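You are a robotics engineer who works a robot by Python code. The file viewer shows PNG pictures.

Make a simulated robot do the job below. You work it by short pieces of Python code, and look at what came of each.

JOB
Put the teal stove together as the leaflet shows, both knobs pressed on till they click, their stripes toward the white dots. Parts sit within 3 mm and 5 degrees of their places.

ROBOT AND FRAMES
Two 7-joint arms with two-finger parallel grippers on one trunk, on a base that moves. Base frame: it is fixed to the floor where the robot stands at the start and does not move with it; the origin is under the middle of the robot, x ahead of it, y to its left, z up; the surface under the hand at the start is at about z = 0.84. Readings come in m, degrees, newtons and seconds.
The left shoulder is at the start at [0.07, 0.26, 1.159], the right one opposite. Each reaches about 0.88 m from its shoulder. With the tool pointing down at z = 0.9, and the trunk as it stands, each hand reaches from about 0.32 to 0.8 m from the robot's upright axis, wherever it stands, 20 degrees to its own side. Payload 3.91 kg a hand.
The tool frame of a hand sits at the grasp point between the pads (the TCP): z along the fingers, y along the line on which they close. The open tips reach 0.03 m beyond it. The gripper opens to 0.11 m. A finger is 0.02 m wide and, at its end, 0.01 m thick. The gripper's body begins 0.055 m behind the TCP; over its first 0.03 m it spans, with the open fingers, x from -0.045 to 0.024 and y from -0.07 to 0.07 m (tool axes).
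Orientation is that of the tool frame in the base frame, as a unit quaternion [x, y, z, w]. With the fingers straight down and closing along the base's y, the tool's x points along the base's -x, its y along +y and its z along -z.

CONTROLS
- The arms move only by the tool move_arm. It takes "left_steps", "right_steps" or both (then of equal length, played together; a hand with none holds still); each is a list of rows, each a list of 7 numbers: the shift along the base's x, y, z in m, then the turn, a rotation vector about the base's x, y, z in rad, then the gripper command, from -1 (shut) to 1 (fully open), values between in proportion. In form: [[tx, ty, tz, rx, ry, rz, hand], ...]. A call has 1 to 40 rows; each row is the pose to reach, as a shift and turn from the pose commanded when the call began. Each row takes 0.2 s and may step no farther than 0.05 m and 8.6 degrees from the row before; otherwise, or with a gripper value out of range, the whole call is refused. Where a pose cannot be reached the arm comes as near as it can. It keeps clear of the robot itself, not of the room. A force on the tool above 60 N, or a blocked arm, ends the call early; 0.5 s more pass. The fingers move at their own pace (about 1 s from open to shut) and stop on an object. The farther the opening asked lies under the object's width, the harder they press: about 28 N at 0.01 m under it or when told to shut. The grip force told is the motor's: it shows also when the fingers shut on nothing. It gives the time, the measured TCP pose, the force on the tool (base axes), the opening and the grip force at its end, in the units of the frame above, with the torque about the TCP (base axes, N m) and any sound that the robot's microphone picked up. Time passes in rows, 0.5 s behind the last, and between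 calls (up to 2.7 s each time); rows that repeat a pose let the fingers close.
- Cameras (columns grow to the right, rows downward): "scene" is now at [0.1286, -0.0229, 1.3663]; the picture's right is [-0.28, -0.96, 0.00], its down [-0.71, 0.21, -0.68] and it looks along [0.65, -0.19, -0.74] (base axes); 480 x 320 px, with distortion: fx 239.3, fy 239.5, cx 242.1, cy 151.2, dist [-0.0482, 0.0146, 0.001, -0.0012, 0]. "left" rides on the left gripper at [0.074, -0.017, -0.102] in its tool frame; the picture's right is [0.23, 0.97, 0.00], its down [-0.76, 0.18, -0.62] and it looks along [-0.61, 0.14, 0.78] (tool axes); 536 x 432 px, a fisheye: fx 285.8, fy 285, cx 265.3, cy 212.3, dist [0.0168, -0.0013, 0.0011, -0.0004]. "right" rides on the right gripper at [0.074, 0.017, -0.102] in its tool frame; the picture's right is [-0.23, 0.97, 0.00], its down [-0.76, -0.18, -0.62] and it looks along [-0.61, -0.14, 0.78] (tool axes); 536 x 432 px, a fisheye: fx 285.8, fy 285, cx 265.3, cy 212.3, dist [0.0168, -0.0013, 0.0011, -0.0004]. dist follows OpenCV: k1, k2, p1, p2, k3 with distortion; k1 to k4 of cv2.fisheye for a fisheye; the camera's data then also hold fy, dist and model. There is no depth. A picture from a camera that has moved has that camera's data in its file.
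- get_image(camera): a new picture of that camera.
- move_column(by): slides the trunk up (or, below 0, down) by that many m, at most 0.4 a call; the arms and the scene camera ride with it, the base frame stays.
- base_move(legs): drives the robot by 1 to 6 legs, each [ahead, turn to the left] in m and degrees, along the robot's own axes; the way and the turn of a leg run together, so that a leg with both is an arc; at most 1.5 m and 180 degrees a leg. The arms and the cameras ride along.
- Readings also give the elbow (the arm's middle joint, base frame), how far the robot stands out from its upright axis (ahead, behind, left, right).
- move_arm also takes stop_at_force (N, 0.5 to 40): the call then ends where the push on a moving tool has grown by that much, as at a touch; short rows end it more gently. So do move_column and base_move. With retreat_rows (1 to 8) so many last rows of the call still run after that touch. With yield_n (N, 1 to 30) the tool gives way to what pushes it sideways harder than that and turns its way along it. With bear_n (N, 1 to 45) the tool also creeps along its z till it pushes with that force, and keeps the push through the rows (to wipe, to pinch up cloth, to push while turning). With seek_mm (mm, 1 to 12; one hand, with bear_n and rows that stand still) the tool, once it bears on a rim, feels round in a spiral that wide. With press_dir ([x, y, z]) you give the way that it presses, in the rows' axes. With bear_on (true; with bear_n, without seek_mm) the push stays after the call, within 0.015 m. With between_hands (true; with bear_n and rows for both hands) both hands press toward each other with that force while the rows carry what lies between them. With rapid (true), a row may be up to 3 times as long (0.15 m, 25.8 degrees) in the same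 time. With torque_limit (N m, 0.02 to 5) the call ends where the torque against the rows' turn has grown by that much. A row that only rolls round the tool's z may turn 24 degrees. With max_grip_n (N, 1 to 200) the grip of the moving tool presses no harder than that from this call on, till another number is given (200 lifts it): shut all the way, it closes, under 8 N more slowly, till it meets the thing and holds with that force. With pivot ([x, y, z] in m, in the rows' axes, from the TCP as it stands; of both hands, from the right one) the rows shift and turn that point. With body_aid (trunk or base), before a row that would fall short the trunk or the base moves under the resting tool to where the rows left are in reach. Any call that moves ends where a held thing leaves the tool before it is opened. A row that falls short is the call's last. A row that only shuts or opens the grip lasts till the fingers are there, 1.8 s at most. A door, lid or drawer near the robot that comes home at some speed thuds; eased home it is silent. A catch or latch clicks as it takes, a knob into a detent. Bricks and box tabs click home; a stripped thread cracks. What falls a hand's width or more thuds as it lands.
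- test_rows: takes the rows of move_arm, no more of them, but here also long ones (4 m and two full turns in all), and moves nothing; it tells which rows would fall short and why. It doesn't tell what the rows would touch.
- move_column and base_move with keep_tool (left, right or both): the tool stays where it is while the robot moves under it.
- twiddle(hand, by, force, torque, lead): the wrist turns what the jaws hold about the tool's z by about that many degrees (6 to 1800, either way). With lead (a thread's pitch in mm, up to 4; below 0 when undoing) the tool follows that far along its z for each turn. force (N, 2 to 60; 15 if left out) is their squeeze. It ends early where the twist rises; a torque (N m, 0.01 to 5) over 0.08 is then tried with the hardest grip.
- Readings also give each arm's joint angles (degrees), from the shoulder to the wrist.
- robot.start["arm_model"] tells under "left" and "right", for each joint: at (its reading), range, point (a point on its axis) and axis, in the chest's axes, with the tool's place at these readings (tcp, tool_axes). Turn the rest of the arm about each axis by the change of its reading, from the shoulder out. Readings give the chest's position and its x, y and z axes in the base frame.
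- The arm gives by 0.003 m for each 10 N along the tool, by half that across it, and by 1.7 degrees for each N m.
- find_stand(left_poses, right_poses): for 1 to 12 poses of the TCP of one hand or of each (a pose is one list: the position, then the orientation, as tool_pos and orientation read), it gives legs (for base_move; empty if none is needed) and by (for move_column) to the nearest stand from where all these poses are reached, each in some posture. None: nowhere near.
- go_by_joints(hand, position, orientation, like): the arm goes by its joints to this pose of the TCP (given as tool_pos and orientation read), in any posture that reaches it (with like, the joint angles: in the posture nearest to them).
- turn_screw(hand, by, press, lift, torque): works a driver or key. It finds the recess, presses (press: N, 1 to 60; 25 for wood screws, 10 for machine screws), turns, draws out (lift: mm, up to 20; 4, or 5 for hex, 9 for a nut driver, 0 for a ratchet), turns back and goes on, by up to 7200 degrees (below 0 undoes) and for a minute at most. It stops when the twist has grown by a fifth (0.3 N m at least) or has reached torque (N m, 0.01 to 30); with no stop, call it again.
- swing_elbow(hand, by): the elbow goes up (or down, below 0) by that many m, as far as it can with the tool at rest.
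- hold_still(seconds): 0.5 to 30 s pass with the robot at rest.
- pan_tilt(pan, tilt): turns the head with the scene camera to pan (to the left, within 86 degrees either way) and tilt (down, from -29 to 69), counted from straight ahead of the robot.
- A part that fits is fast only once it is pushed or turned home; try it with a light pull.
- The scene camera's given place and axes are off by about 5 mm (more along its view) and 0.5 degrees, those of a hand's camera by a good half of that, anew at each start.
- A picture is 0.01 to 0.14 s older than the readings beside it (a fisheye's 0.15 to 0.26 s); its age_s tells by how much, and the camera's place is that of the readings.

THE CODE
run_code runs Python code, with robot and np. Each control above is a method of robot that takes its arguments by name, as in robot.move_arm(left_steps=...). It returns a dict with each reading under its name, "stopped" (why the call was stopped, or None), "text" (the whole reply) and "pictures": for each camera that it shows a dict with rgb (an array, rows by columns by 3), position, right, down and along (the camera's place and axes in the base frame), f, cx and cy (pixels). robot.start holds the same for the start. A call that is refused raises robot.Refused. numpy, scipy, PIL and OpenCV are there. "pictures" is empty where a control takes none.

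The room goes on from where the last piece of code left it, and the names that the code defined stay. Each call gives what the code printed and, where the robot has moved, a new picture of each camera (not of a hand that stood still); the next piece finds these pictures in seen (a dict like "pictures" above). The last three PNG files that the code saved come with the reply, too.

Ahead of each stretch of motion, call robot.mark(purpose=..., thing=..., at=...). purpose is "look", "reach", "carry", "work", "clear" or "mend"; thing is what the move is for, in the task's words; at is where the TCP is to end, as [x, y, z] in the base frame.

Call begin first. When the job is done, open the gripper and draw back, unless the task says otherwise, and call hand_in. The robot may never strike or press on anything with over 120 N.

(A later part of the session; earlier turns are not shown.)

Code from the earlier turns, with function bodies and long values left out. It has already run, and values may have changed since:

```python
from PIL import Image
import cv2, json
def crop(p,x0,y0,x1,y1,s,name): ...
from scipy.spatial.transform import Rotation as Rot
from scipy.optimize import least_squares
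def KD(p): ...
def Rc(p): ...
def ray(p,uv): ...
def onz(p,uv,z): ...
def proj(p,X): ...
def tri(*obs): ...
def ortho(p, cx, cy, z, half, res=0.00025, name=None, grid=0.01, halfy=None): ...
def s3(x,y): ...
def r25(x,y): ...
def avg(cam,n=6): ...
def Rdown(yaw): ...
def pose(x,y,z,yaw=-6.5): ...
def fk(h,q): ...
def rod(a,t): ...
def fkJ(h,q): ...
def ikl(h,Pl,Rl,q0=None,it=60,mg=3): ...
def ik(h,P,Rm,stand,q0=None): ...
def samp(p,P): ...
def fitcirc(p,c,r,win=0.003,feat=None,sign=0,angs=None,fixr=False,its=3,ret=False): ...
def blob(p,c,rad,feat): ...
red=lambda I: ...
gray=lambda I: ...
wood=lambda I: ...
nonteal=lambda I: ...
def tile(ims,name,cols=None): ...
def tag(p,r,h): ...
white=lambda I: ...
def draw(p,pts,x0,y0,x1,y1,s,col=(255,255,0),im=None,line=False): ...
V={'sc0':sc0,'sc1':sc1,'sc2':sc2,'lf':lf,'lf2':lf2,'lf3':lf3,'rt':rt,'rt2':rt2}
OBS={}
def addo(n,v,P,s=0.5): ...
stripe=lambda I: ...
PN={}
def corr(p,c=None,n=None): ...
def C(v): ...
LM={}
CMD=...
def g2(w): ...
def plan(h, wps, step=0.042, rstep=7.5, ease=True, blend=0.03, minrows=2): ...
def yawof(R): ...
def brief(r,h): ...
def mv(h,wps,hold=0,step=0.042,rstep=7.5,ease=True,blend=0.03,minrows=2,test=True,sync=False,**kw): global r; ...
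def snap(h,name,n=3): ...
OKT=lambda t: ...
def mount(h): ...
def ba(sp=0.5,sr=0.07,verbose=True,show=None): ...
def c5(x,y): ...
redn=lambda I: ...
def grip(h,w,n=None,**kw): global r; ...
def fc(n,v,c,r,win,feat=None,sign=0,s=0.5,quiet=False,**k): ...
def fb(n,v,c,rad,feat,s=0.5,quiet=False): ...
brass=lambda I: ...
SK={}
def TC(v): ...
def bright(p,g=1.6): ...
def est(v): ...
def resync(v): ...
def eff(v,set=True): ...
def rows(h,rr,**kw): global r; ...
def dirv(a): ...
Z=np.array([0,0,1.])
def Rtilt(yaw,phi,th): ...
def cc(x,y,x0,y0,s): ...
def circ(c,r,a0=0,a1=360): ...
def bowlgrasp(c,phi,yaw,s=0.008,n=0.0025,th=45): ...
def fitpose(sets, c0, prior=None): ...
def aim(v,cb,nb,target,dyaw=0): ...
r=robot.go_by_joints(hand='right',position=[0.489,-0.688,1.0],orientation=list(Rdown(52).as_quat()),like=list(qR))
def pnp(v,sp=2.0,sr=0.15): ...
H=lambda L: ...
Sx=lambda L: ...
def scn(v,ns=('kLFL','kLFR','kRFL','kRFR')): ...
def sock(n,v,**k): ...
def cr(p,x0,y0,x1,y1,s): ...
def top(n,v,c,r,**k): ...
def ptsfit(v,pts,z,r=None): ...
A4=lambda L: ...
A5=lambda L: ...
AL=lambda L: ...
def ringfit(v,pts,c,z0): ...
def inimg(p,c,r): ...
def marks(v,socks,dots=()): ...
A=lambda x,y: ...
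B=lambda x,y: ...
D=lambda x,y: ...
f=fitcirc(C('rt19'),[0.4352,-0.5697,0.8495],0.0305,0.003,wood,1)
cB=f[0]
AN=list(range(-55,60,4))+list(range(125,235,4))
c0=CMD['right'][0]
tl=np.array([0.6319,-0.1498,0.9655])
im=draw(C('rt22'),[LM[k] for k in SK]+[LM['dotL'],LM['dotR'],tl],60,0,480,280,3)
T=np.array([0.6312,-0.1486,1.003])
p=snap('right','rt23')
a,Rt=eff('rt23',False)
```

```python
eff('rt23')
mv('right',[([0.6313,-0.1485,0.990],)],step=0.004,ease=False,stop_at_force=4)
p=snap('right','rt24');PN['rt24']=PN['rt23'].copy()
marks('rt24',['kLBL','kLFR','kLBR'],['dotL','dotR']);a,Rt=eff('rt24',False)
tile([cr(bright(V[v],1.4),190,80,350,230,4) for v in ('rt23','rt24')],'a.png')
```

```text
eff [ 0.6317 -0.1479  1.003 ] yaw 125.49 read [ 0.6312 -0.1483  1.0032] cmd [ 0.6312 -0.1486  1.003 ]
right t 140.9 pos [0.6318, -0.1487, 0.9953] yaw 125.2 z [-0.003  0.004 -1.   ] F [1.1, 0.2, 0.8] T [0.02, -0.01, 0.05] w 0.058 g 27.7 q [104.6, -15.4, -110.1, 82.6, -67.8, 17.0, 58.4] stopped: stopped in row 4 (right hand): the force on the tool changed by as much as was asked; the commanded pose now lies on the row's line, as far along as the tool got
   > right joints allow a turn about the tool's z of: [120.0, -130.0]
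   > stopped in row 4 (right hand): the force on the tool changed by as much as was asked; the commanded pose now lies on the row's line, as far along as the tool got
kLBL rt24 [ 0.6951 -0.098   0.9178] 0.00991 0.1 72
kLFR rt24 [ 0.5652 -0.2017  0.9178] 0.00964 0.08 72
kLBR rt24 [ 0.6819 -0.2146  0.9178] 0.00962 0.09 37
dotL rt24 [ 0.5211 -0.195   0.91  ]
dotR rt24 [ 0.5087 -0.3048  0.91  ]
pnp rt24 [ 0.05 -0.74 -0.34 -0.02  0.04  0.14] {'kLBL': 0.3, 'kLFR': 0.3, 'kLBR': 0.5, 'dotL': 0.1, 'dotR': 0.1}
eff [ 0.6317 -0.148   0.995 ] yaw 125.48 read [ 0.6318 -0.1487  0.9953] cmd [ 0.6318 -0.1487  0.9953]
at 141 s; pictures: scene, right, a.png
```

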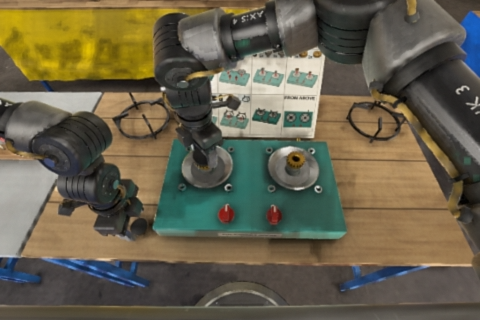

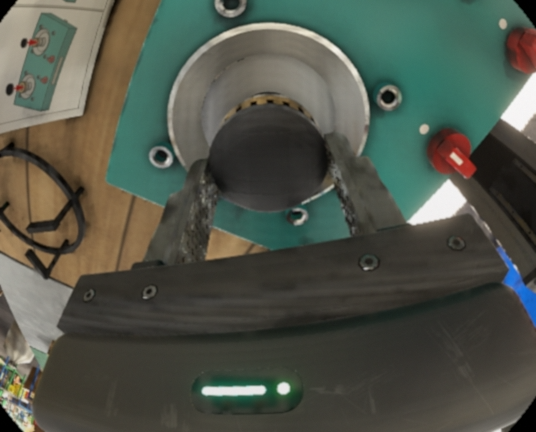

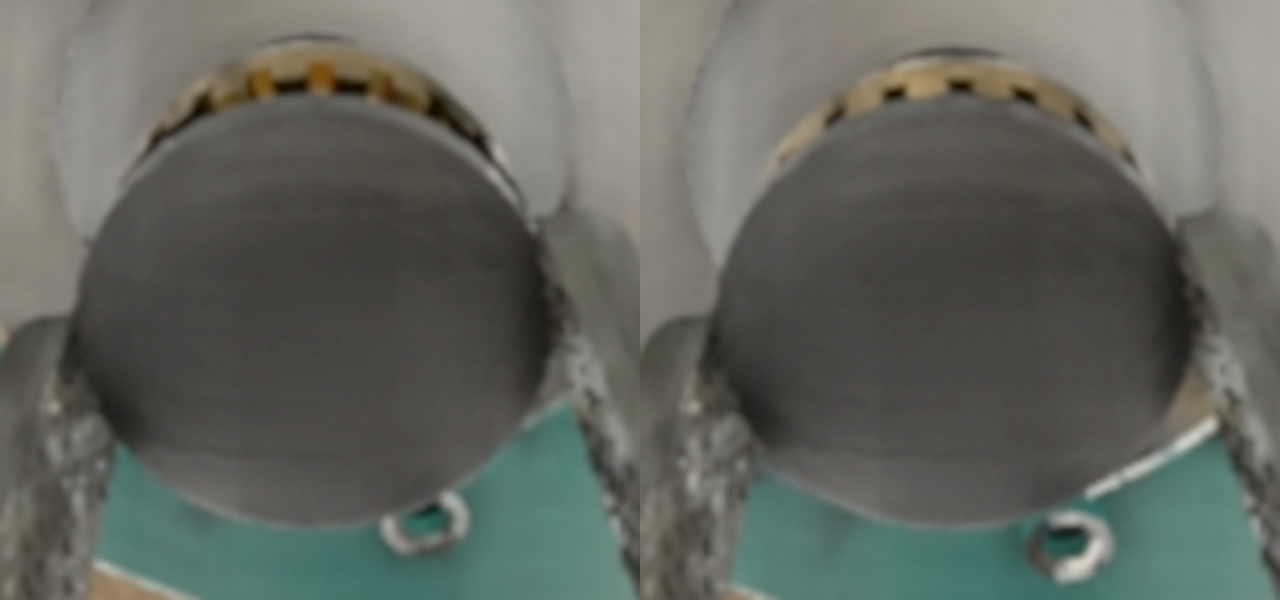

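```python
robot.mark(purpose="clear",thing="big burner cap",at=[0.632,-0.15,1.04])
grip('right',0.076)
p=snap('right','rt25')
tile([cr(bright(V[v],1.4),190,80,350,230,4) for v in ('rt24','rt25')],'a.png')
def gmodel(c,a,R=None):
    # polylines of the grate; c = centre at foot level
    L=[]
    for k in range(4):
        d=dirv(a+90*k);L.append(np.r_[np.linspace(d*0.083,d*0.083+Z*0.075,8),np.linspace(d*0.087+Z*0.075,d*0.038+Z*0.075,6)])
    L+=[circ((0,0,0.021),0.083)]
    return [np.array(c)+(l if R is None else R.apply(l)) for l in L]
def gdraw(v,c,a,box,s,R=None,g=1.4):
    im=None;p=bright(C(v),g)
    for l in gmodel(c,a,R): im=draw(p,l,*box,s,im=im,line=True)
    return im
P=onz(C('rt2'),[cc(*q,230,0,4.5) for q in [(327,603),(467,785),(272,903)]],0.84);print(P)
cR=(P[0]+P[2])/2;aR=np.degrees(np.arctan2(*(P[0]-P[2])[[1,0]]));print(cR,aR,np.linalg.norm(P-cR,axis=1))
tile([gdraw('rt2',cR,aR,(245,125,350,230),5.5),gdraw('sc22',cR,aR,(335,80,415,160),7.2),gdraw('lf19',cR,aR,(425,190,536,310),4.8),gdraw('rt15',cR,aR,(0,0,180,180),3.2)],'b.png',2)
```

```text
right t 141.6 pos [0.632, -0.1486, 0.9951] yaw 125.2 z [-0.003  0.004 -1.   ] F [-0.2, -0.1, 0.4] T [-0.01, 0.01, 0.01] w 0.0761 g 0.0 q [104.5, -15.5, -110.1, 82.6, -67.8, 17.0, 58.4] stopped: None
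   > left_mean force: [0.11, 0.09, 0.01]
   > right_mean force: [-0.37, 0.05, 0.41]
   > right joints allow a turn about the tool's z of: [120.0, -130.0]
[[ 0.7242 -0.6762  0.84  ]
 [ 0.8382 -0.6328  0.84  ]
 [ 0.8788 -0.744   0.84  ]]
[ 0.8015 -0.7101  0.84  ] 156.33277517977058 [0.0844 0.0856 0.0844]
at 142 s; pictures: scene, right, a.png, b.png
```

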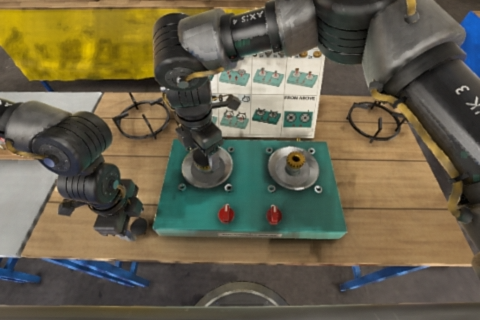

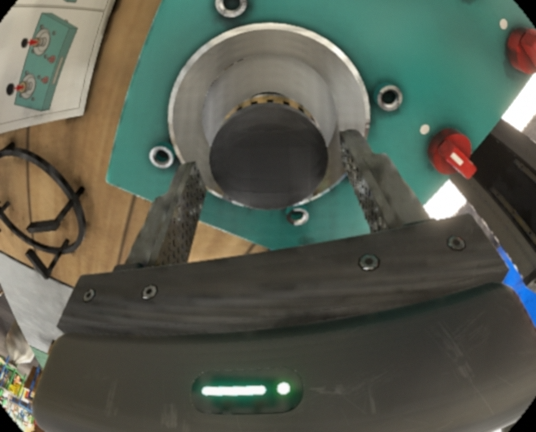

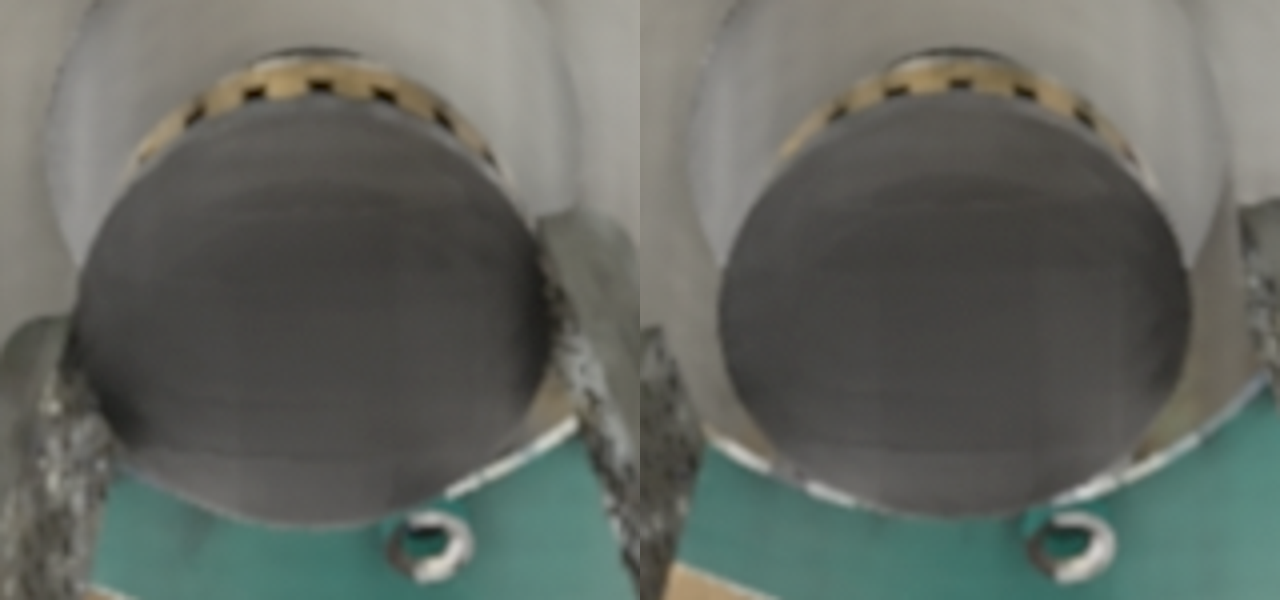

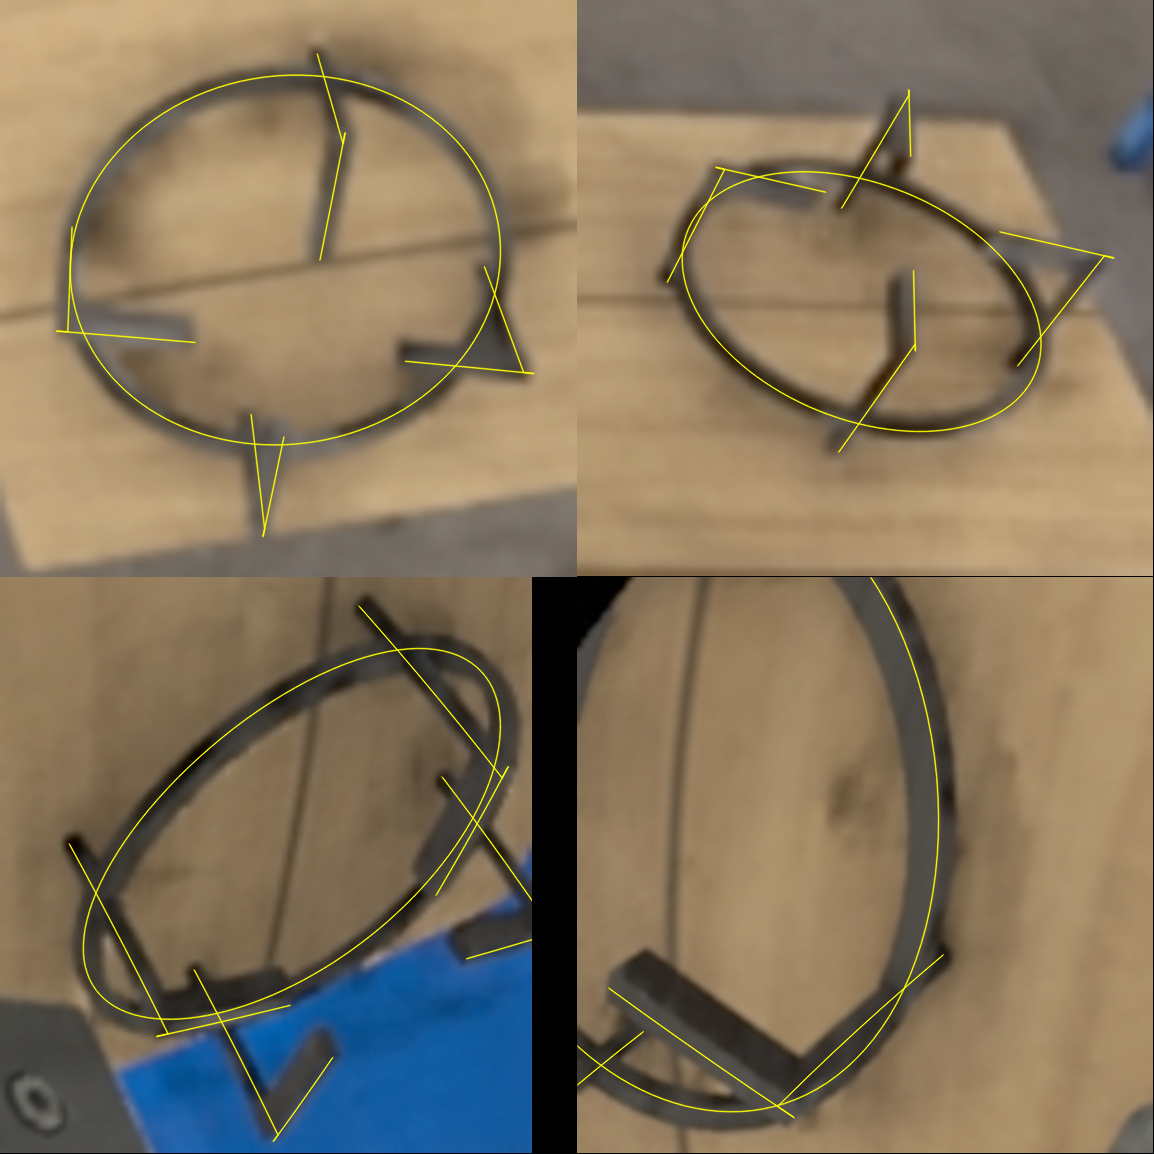

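```python
cR=np.array([0.8025,-0.709,0.84]);GR=cR+dirv(aR)*0.0625
c0=CMD['right'][0]
robot.mark(purpose="clear",thing="big burner cap",at=[GR[0],GR[1],0.97])
mv('right',[(c0+[0,-0.003,0.045],),([0.64,-0.45,1.04],Rdown(100),0.07),([GR[0],GR[1],1.015],Rdown(aR-90)),([GR[0],GR[1],0.97],)],blend=0.02)
p=snap('right','rt26');s=snap('scene','sc23')
f=fitcirc(C('lf29'),[0.5107,0.0343,0.851],0.022,0.003,wood,1);cS=f[0];print(f);eff('lf29')
robot.mark(purpose="reach",thing="small burner cap",at=[cS[0],cS[1],0.8745])
mv('left',[([cS[0],cS[1],0.8745],None,0.06)],step=0.016)
p=snap('left','lf30');a,Rt=eff('lf30',False)
for z in (-0.021,-0.023,-0.025): print(fitcirc(TC('lf30'),(0,0,z),0.022,0.004,wood,1))
crop(s,160,120,345,200,6,'b.png')
```

```text
right t 145.4 pos [0.7442, -0.6842, 0.9696] yaw 66.6 z [ 0.001 -0.002 -1.   ] F [-1.0, -0.4, 0.1] T [-0.01, 0.01, -0.03] w 0.0704 g 0.0 q [102.1, 35.0, -127.0, 63.8, -66.7, 21.7, 48.3] stopped: None
   > right joints allow a turn about the tool's z of: [130.0, -230.0]
(array([0.5106, 0.035 , 0.851 ]), np.float64(0.02152), np.float64(0.2), 72)
eff [0.51   0.033  0.9042] yaw -96.40 read [0.5109 0.0321 0.9031] cmd [0.5106 0.0324 0.905 ]
left t 146.7 pos [0.5113, 0.0344, 0.8743] yaw -96.6 z [-0.001  0.001 -1.   ] F [-1.0, -0.4, 0.3] T [0.02, 0.0, -0.01] w 0.062 g 0.1 q [89.2, 38.2, -123.1, 137.5, -66.2, -24.5, 92.9] stopped: None
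   > left joints allow a turn about the tool's z of: [260.0, -80.0]
eff [0.5103 0.0349 0.876 ] yaw -96.52 read [0.5113 0.0344 0.8743] cmd [0.5106 0.035  0.8745]
(array([-0.0002, -0.0002, -0.021 ]), np.float64(0.02164), np.float64(0.26), 72)
(array([-0.0014, -0.0004, -0.023 ]), np.float64(0.02199), np.float64(0.27), 72)
(array([-0.0026, -0.0007, -0.025 ]), np.float64(0.02234), np.float64(0.26), 72)
at 147 s; pictures: scene, right, left, b.png
```

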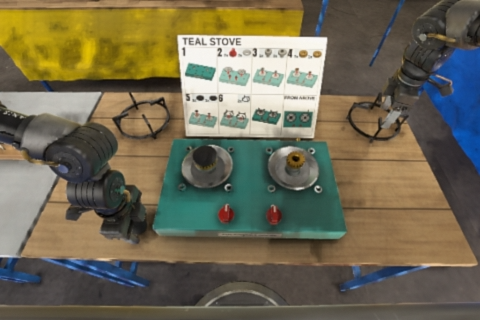

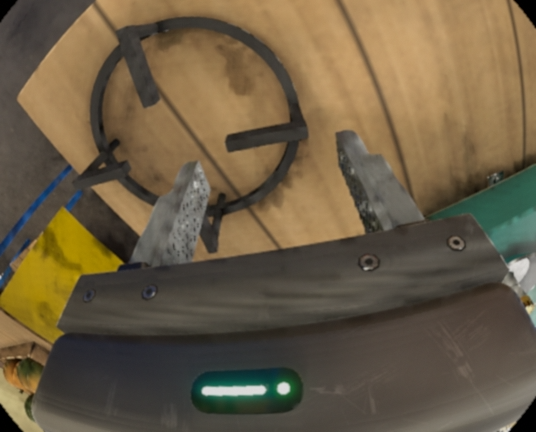

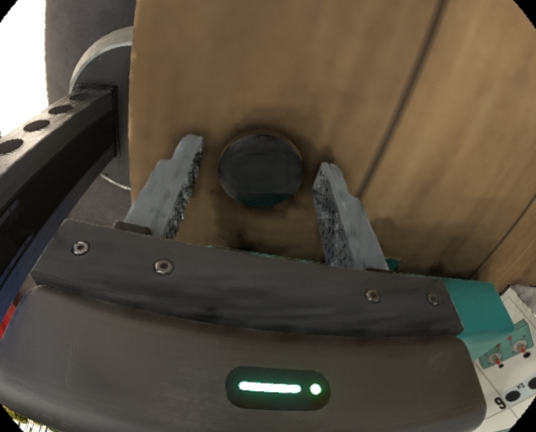

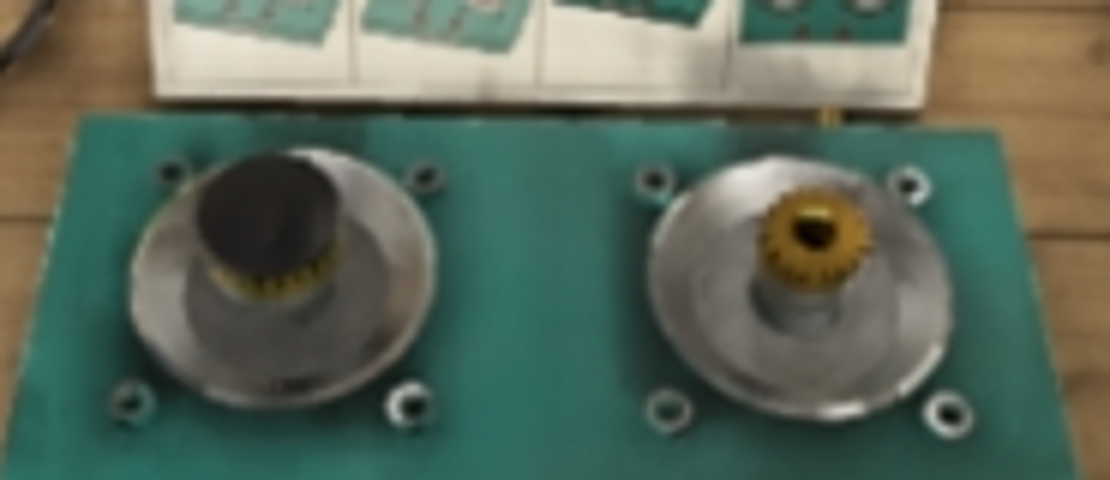

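```python
grip('left',0.0)
p=snap('left','lf31');a,Rt=eff('lf31')
print(fitcirc(TC('lf31'),(0,0,-0.023),0.022,0.003,wood,1,angs=AN))
assert 0.039<r['left_gripper_width']<0.047
c0=CMD['left'][0];tr=np.array([0.607,-0.3724,0.9658]);T=tr+dirv(45)*0.0013
robot.mark(purpose="carry",thing="small burner cap",at=[T[0],T[1],0.995])
mv('left',[(c0+[0.006,0.002,0.05],),([0.56,0.015,1.005],Rdown(-103)),([0.575,-0.1,1.04],Rdown(-118)),([T[0],T[1],1.034],Rdown(-135)),([T[0],T[1],1.008],)],blend=0.02,step=0.038)
p=snap('left','lf32')
marks('lf32',['kRBR','kRFL','kRBL','kRFR'],['dotL','dotR']);a,Rt=eff('lf32',False)
im=draw(C('lf32'),[LM[k] for k in SK]+[LM['dotL'],LM['dotR'],tr],60,0,480,280,3);Image.fromarray(im).save('a.png')
```

```text
left t 147.7 pos [0.5113, 0.0344, 0.8739] yaw -96.6 z [-0.001  0.001 -1.   ] F [-0.2, 0.0, 0.6] T [0.01, -0.03, 0.01] w 0.0422 g 27.7 q [89.2, 38.2, -123.1, 137.4, -66.2, -24.5, 92.8] stopped: None
   > left_mean force: [0.03, 0.26, 0.15]
   > right_mean force: [-0.09, -0.21, -0.13]
   > left joints allow a turn about the tool's z of: [260.0, -80.0]
eff [0.5104 0.035  0.8756] yaw -96.51 read [0.5113 0.0344 0.8739] cmd [0.5106 0.035  0.8745]
(array([-0.0014,  0.0007, -0.023 ]), np.float64(0.02209), np.float64(0.14), 57)
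left t 151.5 pos [0.6097, -0.372, 1.0062] yaw -134.7 z [-0.001  0.002 -1.   ] F [-0.3, -0.3, -1.4] T [-0.05, -0.03, -0.01] w 0.0422 g 28.7 q [107.6, -22.1, -112.8, 75.6, -65.1, 22.9, 59.8] stopped: None
   > left joints allow a turn about the tool's z of: [30.0, -120.0]
kRBR lf32 [ 0.6569 -0.4344  0.9178] 0.00921 0.09 72
kRFL lf32 [ 0.555  -0.3068  0.9179] 0.00936 0.16 72
kRBL lf32 [ 0.67   -0.3201  0.9178] 0.0095 0.06 55
kRFR lf32 [ 0.5416 -0.4222  0.9178] 0.01 0.14 72
dotL lf32 [ 0.5236 -0.1959  0.91  ]
dotR lf32 [ 0.5115 -0.3037  0.91  ]
pnp lf32 [ 0.87 -0.68  2.45  0.05 -0.06  0.04] {'kRBR': 0.1, 'kRFL': 0.2, 'kRBL': 0.1, 'kRFR': 0.4, 'dotL': 0.0, 'dotR': 0.2}
eff [ 0.609  -0.3725  1.0086] yaw -134.81 read [ 0.6097 -0.372   1.0062] cmd [ 0.6079 -0.3715  1.008 ]
at 152 s; pictures: scene, left, a.png
```

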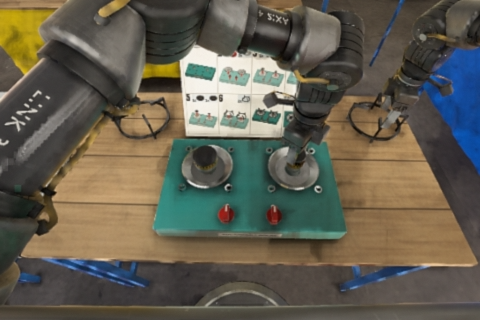

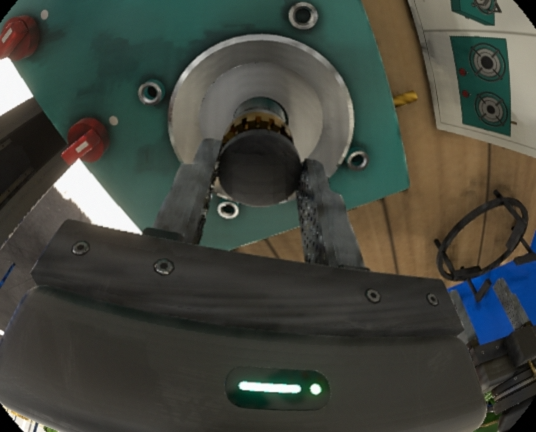

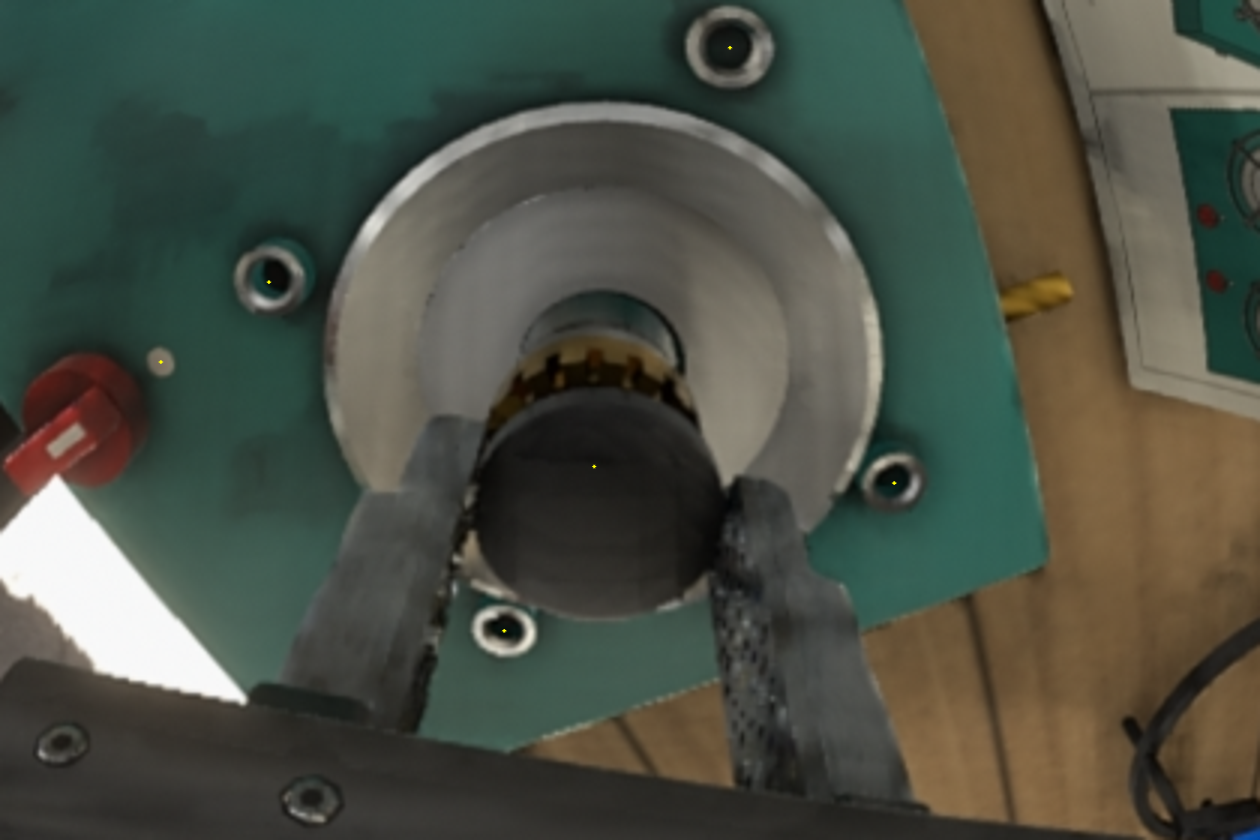

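```python
eff('lf32')
mv('left',[([0.6083,-0.3718,1.005],),([0.6083,-0.3718,0.990],)],step=0.004,blend=0.001,ease=False,stop_at_force=4)
p=snap('left','lf33');PN['lf33']=PN['lf32'].copy()
marks('lf33',['kRBR','kRFL','kRBL','kRFR'],['dotL','dotR']);a,Rt=eff('lf33',False)
tile([cr(bright(V[v],1.6),190,80,350,230,4) for v in ('lf32','lf33')],'a.png')
```

```text
eff [ 0.609  -0.3725  1.0086] yaw -134.81 read [ 0.6097 -0.372   1.0062] cmd [ 0.6079 -0.3715  1.008 ]
left t 153.1 pos [0.6077, -0.3725, 0.9956] yaw -134.7 z [-0.001  0.002 -1.   ] F [1.4, -0.3, 0.6] T [0.02, 0.04, 0.0] w 0.0422 g 28.2 q [106.3, -22.3, -113.4, 75.3, -64.8, 21.9, 59.7] stopped: stopped in row 5 (left hand): the force on the tool changed by as much as was asked; the commanded pose now lies on the row's line, as far along as the tool got
   > left joints allow a turn about the tool's z of: [30.0, -120.0]
   > stopped in row 5 (left hand): the force on the tool changed by as much as was asked; the commanded pose now lies on the row's line, as far along as the tool got
kRBR lf33 [ 0.6583 -0.4401  0.9178] 0.00961 0.27 72
kRFL lf33 [ 0.5533 -0.3081  0.9179] 0.00954 0.1 72
kRBL lf33 [ 0.6718 -0.3218  0.9178] 0.0096 0.06 52
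kRFR lf33 [ 0.54   -0.4265  0.9178] 0.01018 0.2 64
dotL lf33 [ 0.5213 -0.1942  0.91  ]
dotR lf33 [ 0.5091 -0.305   0.91  ]
pnp lf33 [ 1.29  0.13 -0.79  0.08  0.09  0.08] {'kRBR': 0.2, 'kRFL': 0.2, 'kRBL': 0.1, 'kRFR': 0.0, 'dotL': 0.1, 'dotR': 0.3}
eff [ 0.6084 -0.3723  0.995 ] yaw -134.74 read [ 0.6077 -0.3725  0.9956] cmd [ 0.6077 -0.3725  0.9956]
at 153 s; pictures: scene, left, a.png
```

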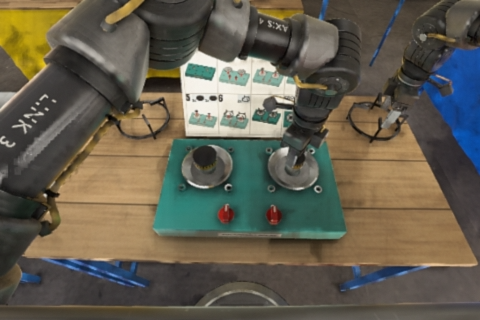

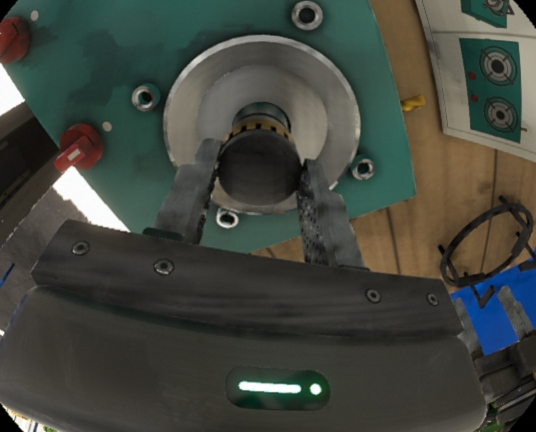

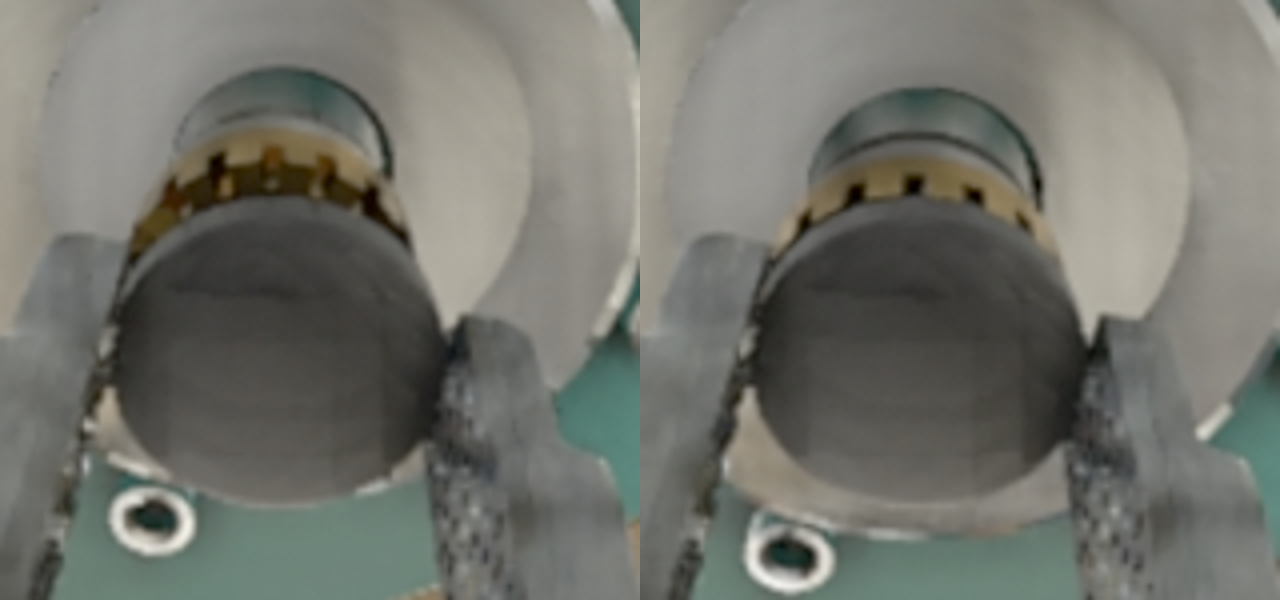

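```python
robot.mark(purpose="clear",thing="small burner cap",at=[0.608,-0.37,1.04])
grip('left',0.062)
p=snap('left','lf34')
cL=np.array([0.880,0.0677,0.84]);aL=119.1;GL=cL+dirv(aL)*0.0625;c0=CMD['left'][0]
robot.mark(purpose="reach",thing="left pan grate",at=[GL[0],GL[1],0.935])
mv('left',[(c0+[0,0.005,0.045],),([0.67,-0.03,1.045],Rdown(218),0.07),([GL[0],GL[1],1.012],Rdown(aL+90)),([GL[0],GL[1],0.965],)],blend=0.02)
p=snap('left','lf35');s=snap('scene','sc24');eff('lf35',False)
Image.fromarray(gdraw('lf35',cL,aL,(190,0,500,280),4)).save('a.png')
Image.fromarray(gdraw('rt26',cR,aR,(50,0,360,280),4)).save('b.png')
tile([cr(bright(V[v],1.6),190,80,350,230,4) for v in ('lf33','lf34')],'c.png')
```

```text
left t 153.6 pos [0.6079, -0.3728, 0.9954] yaw -134.8 z [ 0.001  0.003 -1.   ] F [-0.7, 0.1, 0.0] T [-0.03, 0.0, 0.01] w 0.0622 g 0.0 q [106.2, -22.4, -113.4, 75.2, -64.7, 21.9, 59.7] stopped: None
   > left_mean force: [0.07, -0.07, 0.97]
   > right_mean force: [0.13, -0.62, 0.5]
   > left joints allow a turn about the tool's z of: [30.0, -120.0]
left t 157.6 pos [0.85, 0.1238, 0.9645] yaw -151.0 z [-0.003 -0.005 -1.   ] F [0.5, -0.4, 1.1] T [0.03, -0.01, -0.05] w 0.0691 g 0.1 q [99.4, 26.0, -128.1, 54.0, -66.1, 26.5, -24.9] stopped: None
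   > left joints allow a turn about the tool's z of: [160.0, -210.0]
eff [0.8494 0.1223 0.9637] yaw -150.95 read [0.85   0.1238 0.9645] cmd [0.8496 0.1223 0.965 ]
at 158 s; pictures: scene, left, a.png, b.png, c.png
```

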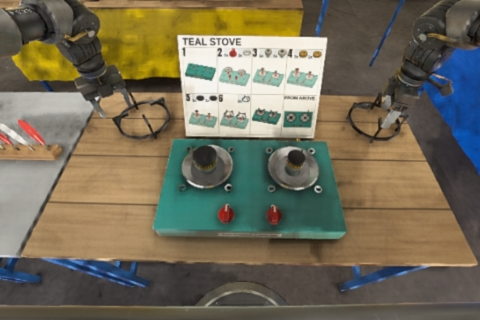

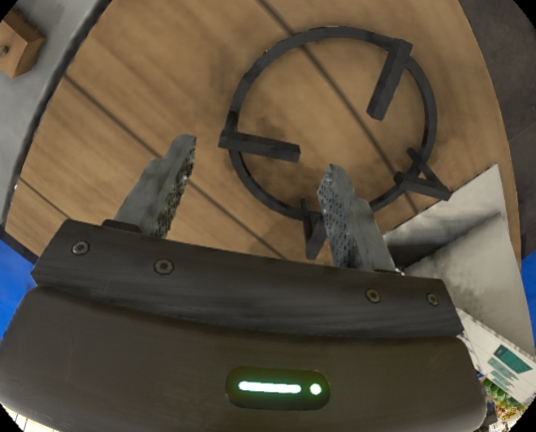

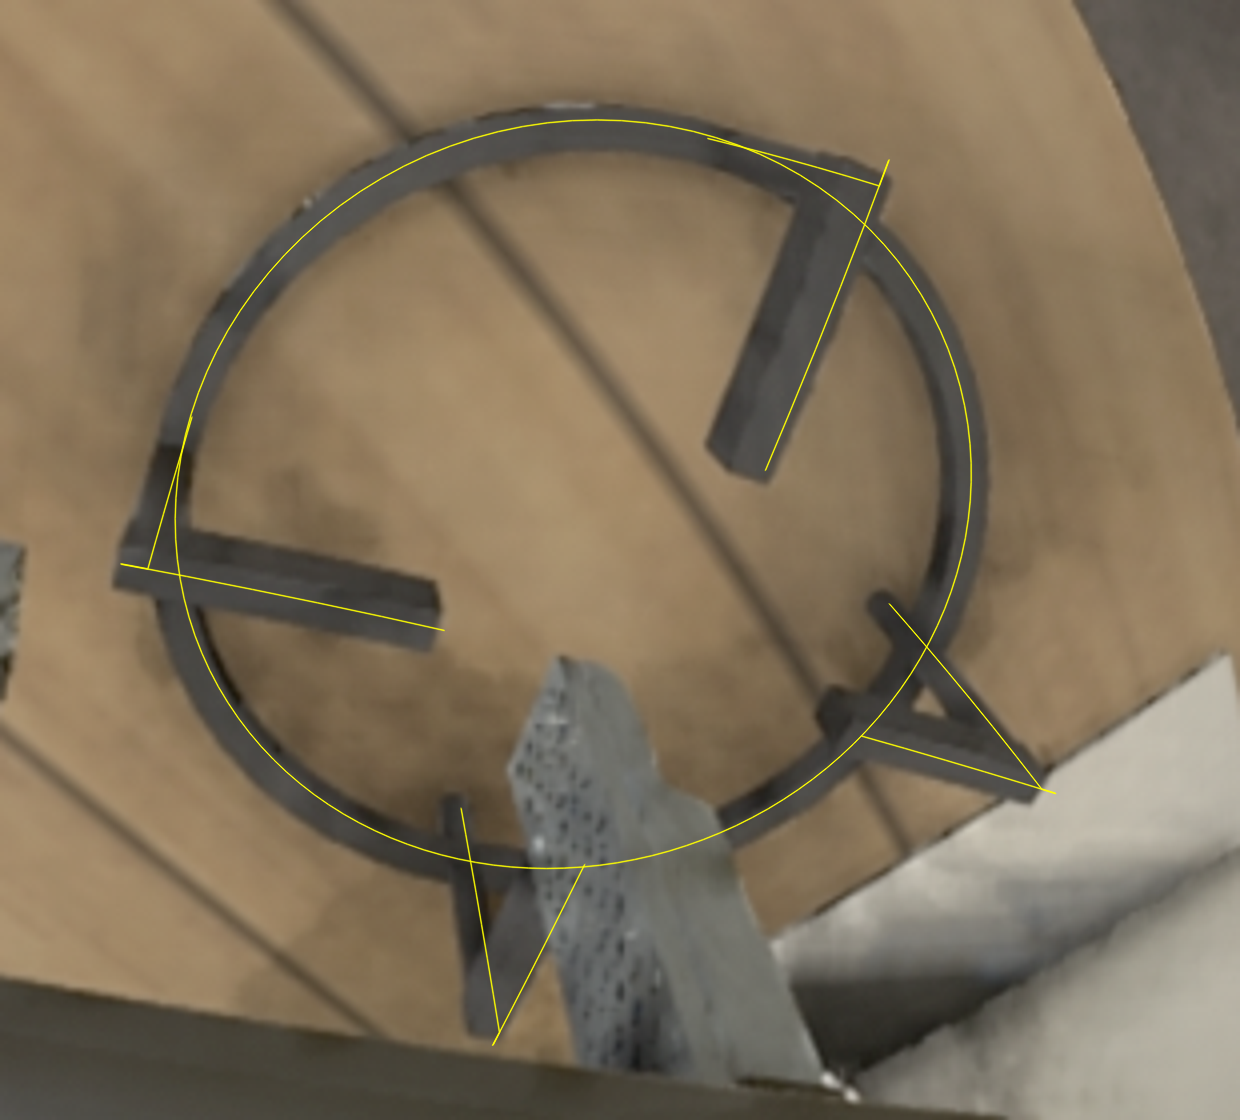

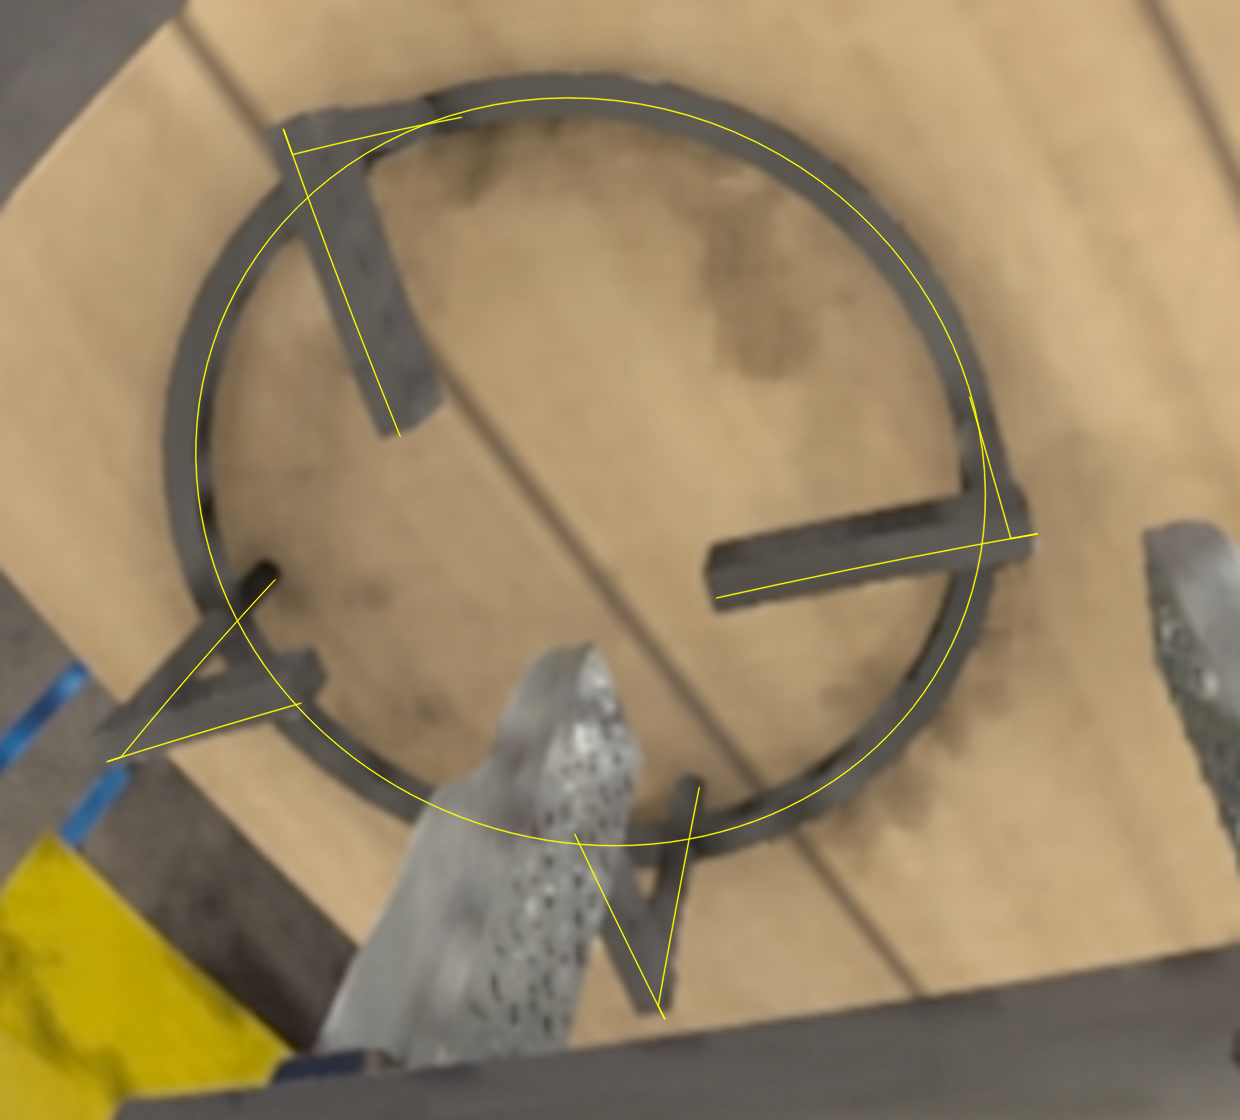

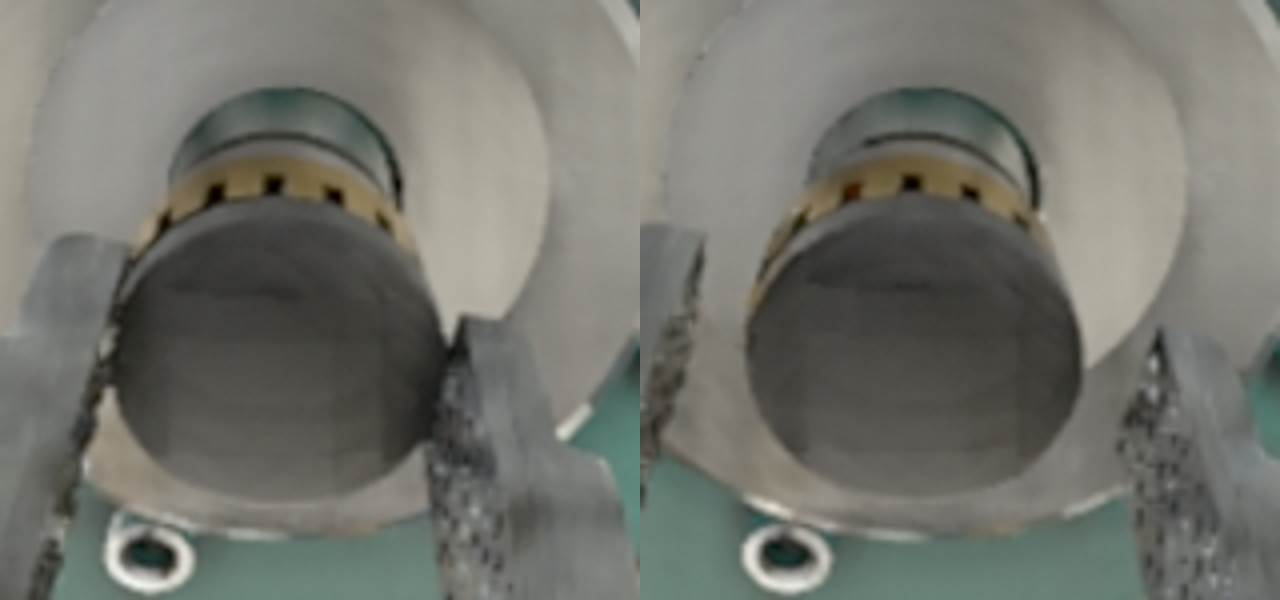

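```python
from scipy.spatial import ConvexHull
SH=dict(R=0.0828,rl=0.0035,H=0.074,r0=0.038,r1=0.0865,w=0.007,h=0.012,Rh=0.0828,hw=0.007,z0=0.018,z1=0.025)
def gprims(S_):
    P=[];a=np.linspace(0,2*np.pi,10,endpoint=False);ci=np.c_[np.cos(a),np.sin(a),0*a]
    for k in range(4):
        d=dirv(90*k);t=dirv(90*k+90)
        P.append(np.r_[d*S_['R']+ci*S_['rl']*0.75,d*S_['R']+ci*S_['rl']+Z*0.0015,d*S_['R']+ci*S_['rl']+Z*(S_['H']-0.005)])
        P.append(np.array([d*r_+t*s_*S_['w']/2+Z*z for r_ in (S_['r0'],S_['r1']) for s_ in (-1,1) for z in (S_['H'],S_['H']-S_['h'])]))
    for k in range(48): P.append(np.array([dirv(a_)*(S_['Rh']+s_*S_['hw']/2)+Z*z for a_ in (k*7.5-1,k*7.5+8.5) for s_ in (-1,1) for z in (S_['z0'],S_['z1'])]))
    return P
def gsd(p,E,c,Rg,PR):
    # signed angular distance (in px) of rays E from the grate outline; pinhole plane looking at the grate
    o=p['position'];ax=np.array(c)+Z*0.04-o;ax/=np.linalg.norm(ax);e1=np.cross(ax,[1,0.3,0]);e1/=np.linalg.norm(e1);B=np.stack([e1,np.cross(ax,e1),ax],1)
    q=E@B;q=q[:,:2]/q[:,2:]*p['f'];out=np.full(len(q),1e3)
    for P in PR:
        w=(P@Rg.T+c-o)@B;w=w[:,:2]/w[:,2:]*p['f'];hl=w[cv2.convexHull(w.astype(np.float32),returnPoints=False)[:,0]];t=np.roll(hl,-1,0)-hl;L=np.linalg.norm(t,axis=1);k=L>1e-6;hl=hl[k];t=t[k]/L[k,None];n=np.c_[t[:,1],-t[:,0]]
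        if ((hl.mean(0)-hl[0])@n[0])>0:n=-n
        out=np.minimum(out,(q@n.T-(hl*n).sum(1)).max(1))
    return out
def fingermask(v):
    q=corr(mount(V[v]['h']));w=V[v]['w']/2;M=np.zeros((432,536),np.uint8)
    for s_ in (-1,1):
        for z0,z1,t in ((0.002,0.031,0.0115),(-0.055,0.006,0.019)):
            uv=proj(q,[[x,s_*y,z] for x in (-.011,.011) for y in (w,w+t) for z in np.linspace(z0,z1,5)]);cv2.fillConvexPoly(M,cv2.convexHull(uv.round().astype(np.int32)),1)
    poly=[(0,300),(65,217),(210,238),(330,258),(425,274),(536,330),(536,432),(0,432)] if V[v]['h']=='left' else [(0,330),(78,268),(205,253),(320,234),(472,210),(536,300),(536,432),(0,432)]
    cv2.fillPoly(M,[np.array(poly,np.int32)],1);return cv2.dilate(M,np.ones((5,5),np.uint8))>0
def edges(v,F,lev,outside=None):
    pts=[]
    for axn in (0,1):
        A=F-lev;B=np.roll(A,-1,axn);i,j=np.nonzero((A*B<0));t=A[i,j]/(A[i,j]-B[i,j]);pts.append(np.c_[j+t*(axn==1),i+t*(axn==0)])
    P=np.concatenate(pts);P=P[(P[:,0]>2)&(P[:,1]>2)&(P[:,0]<F.shape[1]-3)&(P[:,1]<F.shape[0]-3)];I=P.round().astype(int)
    ok=~fingermask(v)[I[:,1],I[:,0]] if V[v]['h']!='scene' else np.ones(len(P),bool)
    if outside is not None: ok&=outside[I[:,1],I[:,0]]
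    return P[ok]
def darkedges(v,k=5):
    G=cv2.GaussianBlur(V[v]['rgb'].astype(np.float32).mean(2),(0,0),0.5);K=np.ones((k,k),np.uint8);hi=cv2.dilate(G,K);lo=cv2.erode(G,K)
    return edges(v,G-(hi+lo)/2,0,(hi-lo>16)&(lo<72))
def Rg_(x): return (Rot.from_rotvec([x[4],x[5],0],degrees=True)*Rot.from_euler('z',x[3],degrees=True)).as_matrix()
vs=['lf16','lf35','lf17','rt26'];X0=np.array([[*(cL*1000),aL]]*3+[[*(cR*1000),aR]]);keys=list(SH);s0=np.array([SH[k] for k in keys])*1000
x=np.r_[X0.ravel(),s0];EA={v:ray(C(v),darkedges(v)) for v in vs};CV={v:C(v) for v in vs}
for thr in (6,2.5):
    PR=gprims(dict(zip(keys,x[16:]/1000)));EE={}
    for i,v in enumerate(vs):
        y=x[4*i:4*i+4];E=EA[v][(EA[v]@((y[:3]/1000-CV[v]['position'])/np.linalg.norm(y[:3]/1000-CV[v]['position'])))>0.6];d=gsd(CV[v],E,y[:3]/1000,Rg_([*y,0,0]),PR);EE[v]=E[np.abs(d)<thr][::2]
    def f(x):
        PR=gprims(dict(zip(keys,x[16:]/1000)));o=[gsd(CV[v],EE[v],x[4*i:4*i+3]/1000,Rg_([*x[4*i:4*i+4],0,0]),PR) for i,v in enumerate(vs)]
        return np.concatenate(o+[(x[2:16:4]-840)*0.3,np.repeat((x[16]-82.7)*1.0,30)])
    s=least_squares(f,x,loss='cauchy',f_scale=thr/4,diff_step=None,max_nfev=15);x=s.x
    print(x[:16].reshape(4,4).round(1),dict(zip(keys,x[16:].round(1).tolist())),np.median(np.abs(s.fun)),[len(EE[v]) for v in vs])
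SH=dict(zip(keys,x[16:]/1000));GX=x[:16].reshape(4,4)
for b in 'LR':
    c=np.mean([LM['k'+b+k] for k in ('FL','FR','BL','BR')],0);print(b,c,[(round(np.linalg.norm(LM['k'+b+k]-c),4),round(np.degrees(np.arctan2(*(LM['k'+b+k]-c)[[1,0]]))%90,1)) for k in ('FL','FR','BL','BR')])
```

```text
[[ 879.2   69.   839.   119.2]
 [ 878.1   68.   836.9  119.1]
 [ 879.    68.   839.1  119.1]
 [ 802.2 -710.3  839.1  155.5]] {'R': 82.7, 'rl': 4.1, 'H': 75.8, 'r0': 37.3, 'r1': 86.7, 'w': 7.9, 'h': 10.3, 'Rh': 82.9, 'hw': 8.2, 'z0': 21.2, 'z1': 28.6} 0.3659929280692644 [1198, 1274, 780, 1264]
[[ 879.    69.5  840.4  119.2]
 [ 878.1   68.   837.3  119.1]
 [ 878.8   68.2  839.8  119.1]
 [ 802.2 -710.4  839.5  155.5]] {'R': 82.7, 'rl': 4.0, 'H': 75.8, 'r0': 37.2, 'r1': 86.5, 'w': 7.6, 'h': 11.0, 'Rh': 82.9, 'hw': 8.0, 'z0': 20.5, 'z1': 28.3} 0.20350564078709965 [876, 986, 645, 974]
L [ 0.6315 -0.1502  0.9178] [(np.float64(0.0827), np.float64(38.4)), (np.float64(0.0828), np.float64(38.6)), (np.float64(0.0826), np.float64(38.3)), (np.float64(0.0821), np.float64(38.6))]
R [ 0.6066 -0.3722  0.9178] [(np.float64(0.0828), np.float64(38.6)), (np.float64(0.0829), np.float64(38.6)), (np.float64(0.0828), np.float64(38.4)), (np.float64(0.0826), np.float64(38.7))]
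at 158 s; pictures: none, as the robot has not moved
```

```python
PRM=gprims(SH)
def gfit(v,x0,thrs=(5,2.5),prior=None):
    p=C(v);E0=ray(p,darkedges(v));x=np.array(x0,float)
    dd=x[:3]/1000-p['position'];E0=E0[E0@(dd/np.linalg.norm(dd))>0.6]
    for thr in thrs:
        E=E0[np.abs(gsd(p,E0,x[:3]/1000,Rg_(x),PRM))<thr]
        s=least_squares(lambda x:gsd(p,E,x[:3]/1000,Rg_(x),PRM),x,loss='cauchy',f_scale=thr/4,max_nfev=20);x=s.x
    print('grate',v,x.round(2),'res %.2f'%np.median(np.abs(s.fun)),len(E));return x
y=GX[1];G=y[:3]/1000+dirv(y[3])*0.0618+Z*(SH['H']-0.0098+0.03);eff('lf35')
robot.mark(purpose="reach",thing="left pan grate",at=list(G))
mv('left',[(G,None,0.064)],step=0.016)
p=snap('left','lf36');a,Rt=eff('lf36',False);x=gfit('lf36',[*y,0,0])
print('arm top middle in tool',Rt.T@(x[:3]/1000+Rg_(x)@[0.0618,0,SH['H']]-a))
```

```text
eff [0.8494 0.1223 0.9637] yaw -150.95 read [0.85   0.1238 0.9645] cmd [0.8496 0.1223 0.965 ]
left t 158.9 pos [0.8481, 0.1241, 0.9344] yaw -151.0 z [-0.005 -0.003 -1.   ] F [-0.1, 0.1, -0.5] T [0.01, 0.02, 0.0] w 0.0629 g 0.1 q [96.3, 26.1, -127.7, 53.5, -63.9, 24.9, -24.5] stopped: None
   > left joints allow a turn about the tool's z of: [160.0, -210.0]
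eff [0.8476 0.1243 0.9351] yaw -150.94 read [0.8481 0.1241 0.9344] cmd [0.848  0.122  0.9333]
grate lf36 [878.61  69.64 840.52 119.08   0.08  -0.03] res 0.19 2159
arm top middle in tool [0.0005 0.0011 0.0187]
at 159 s; pictures: scene, left
```

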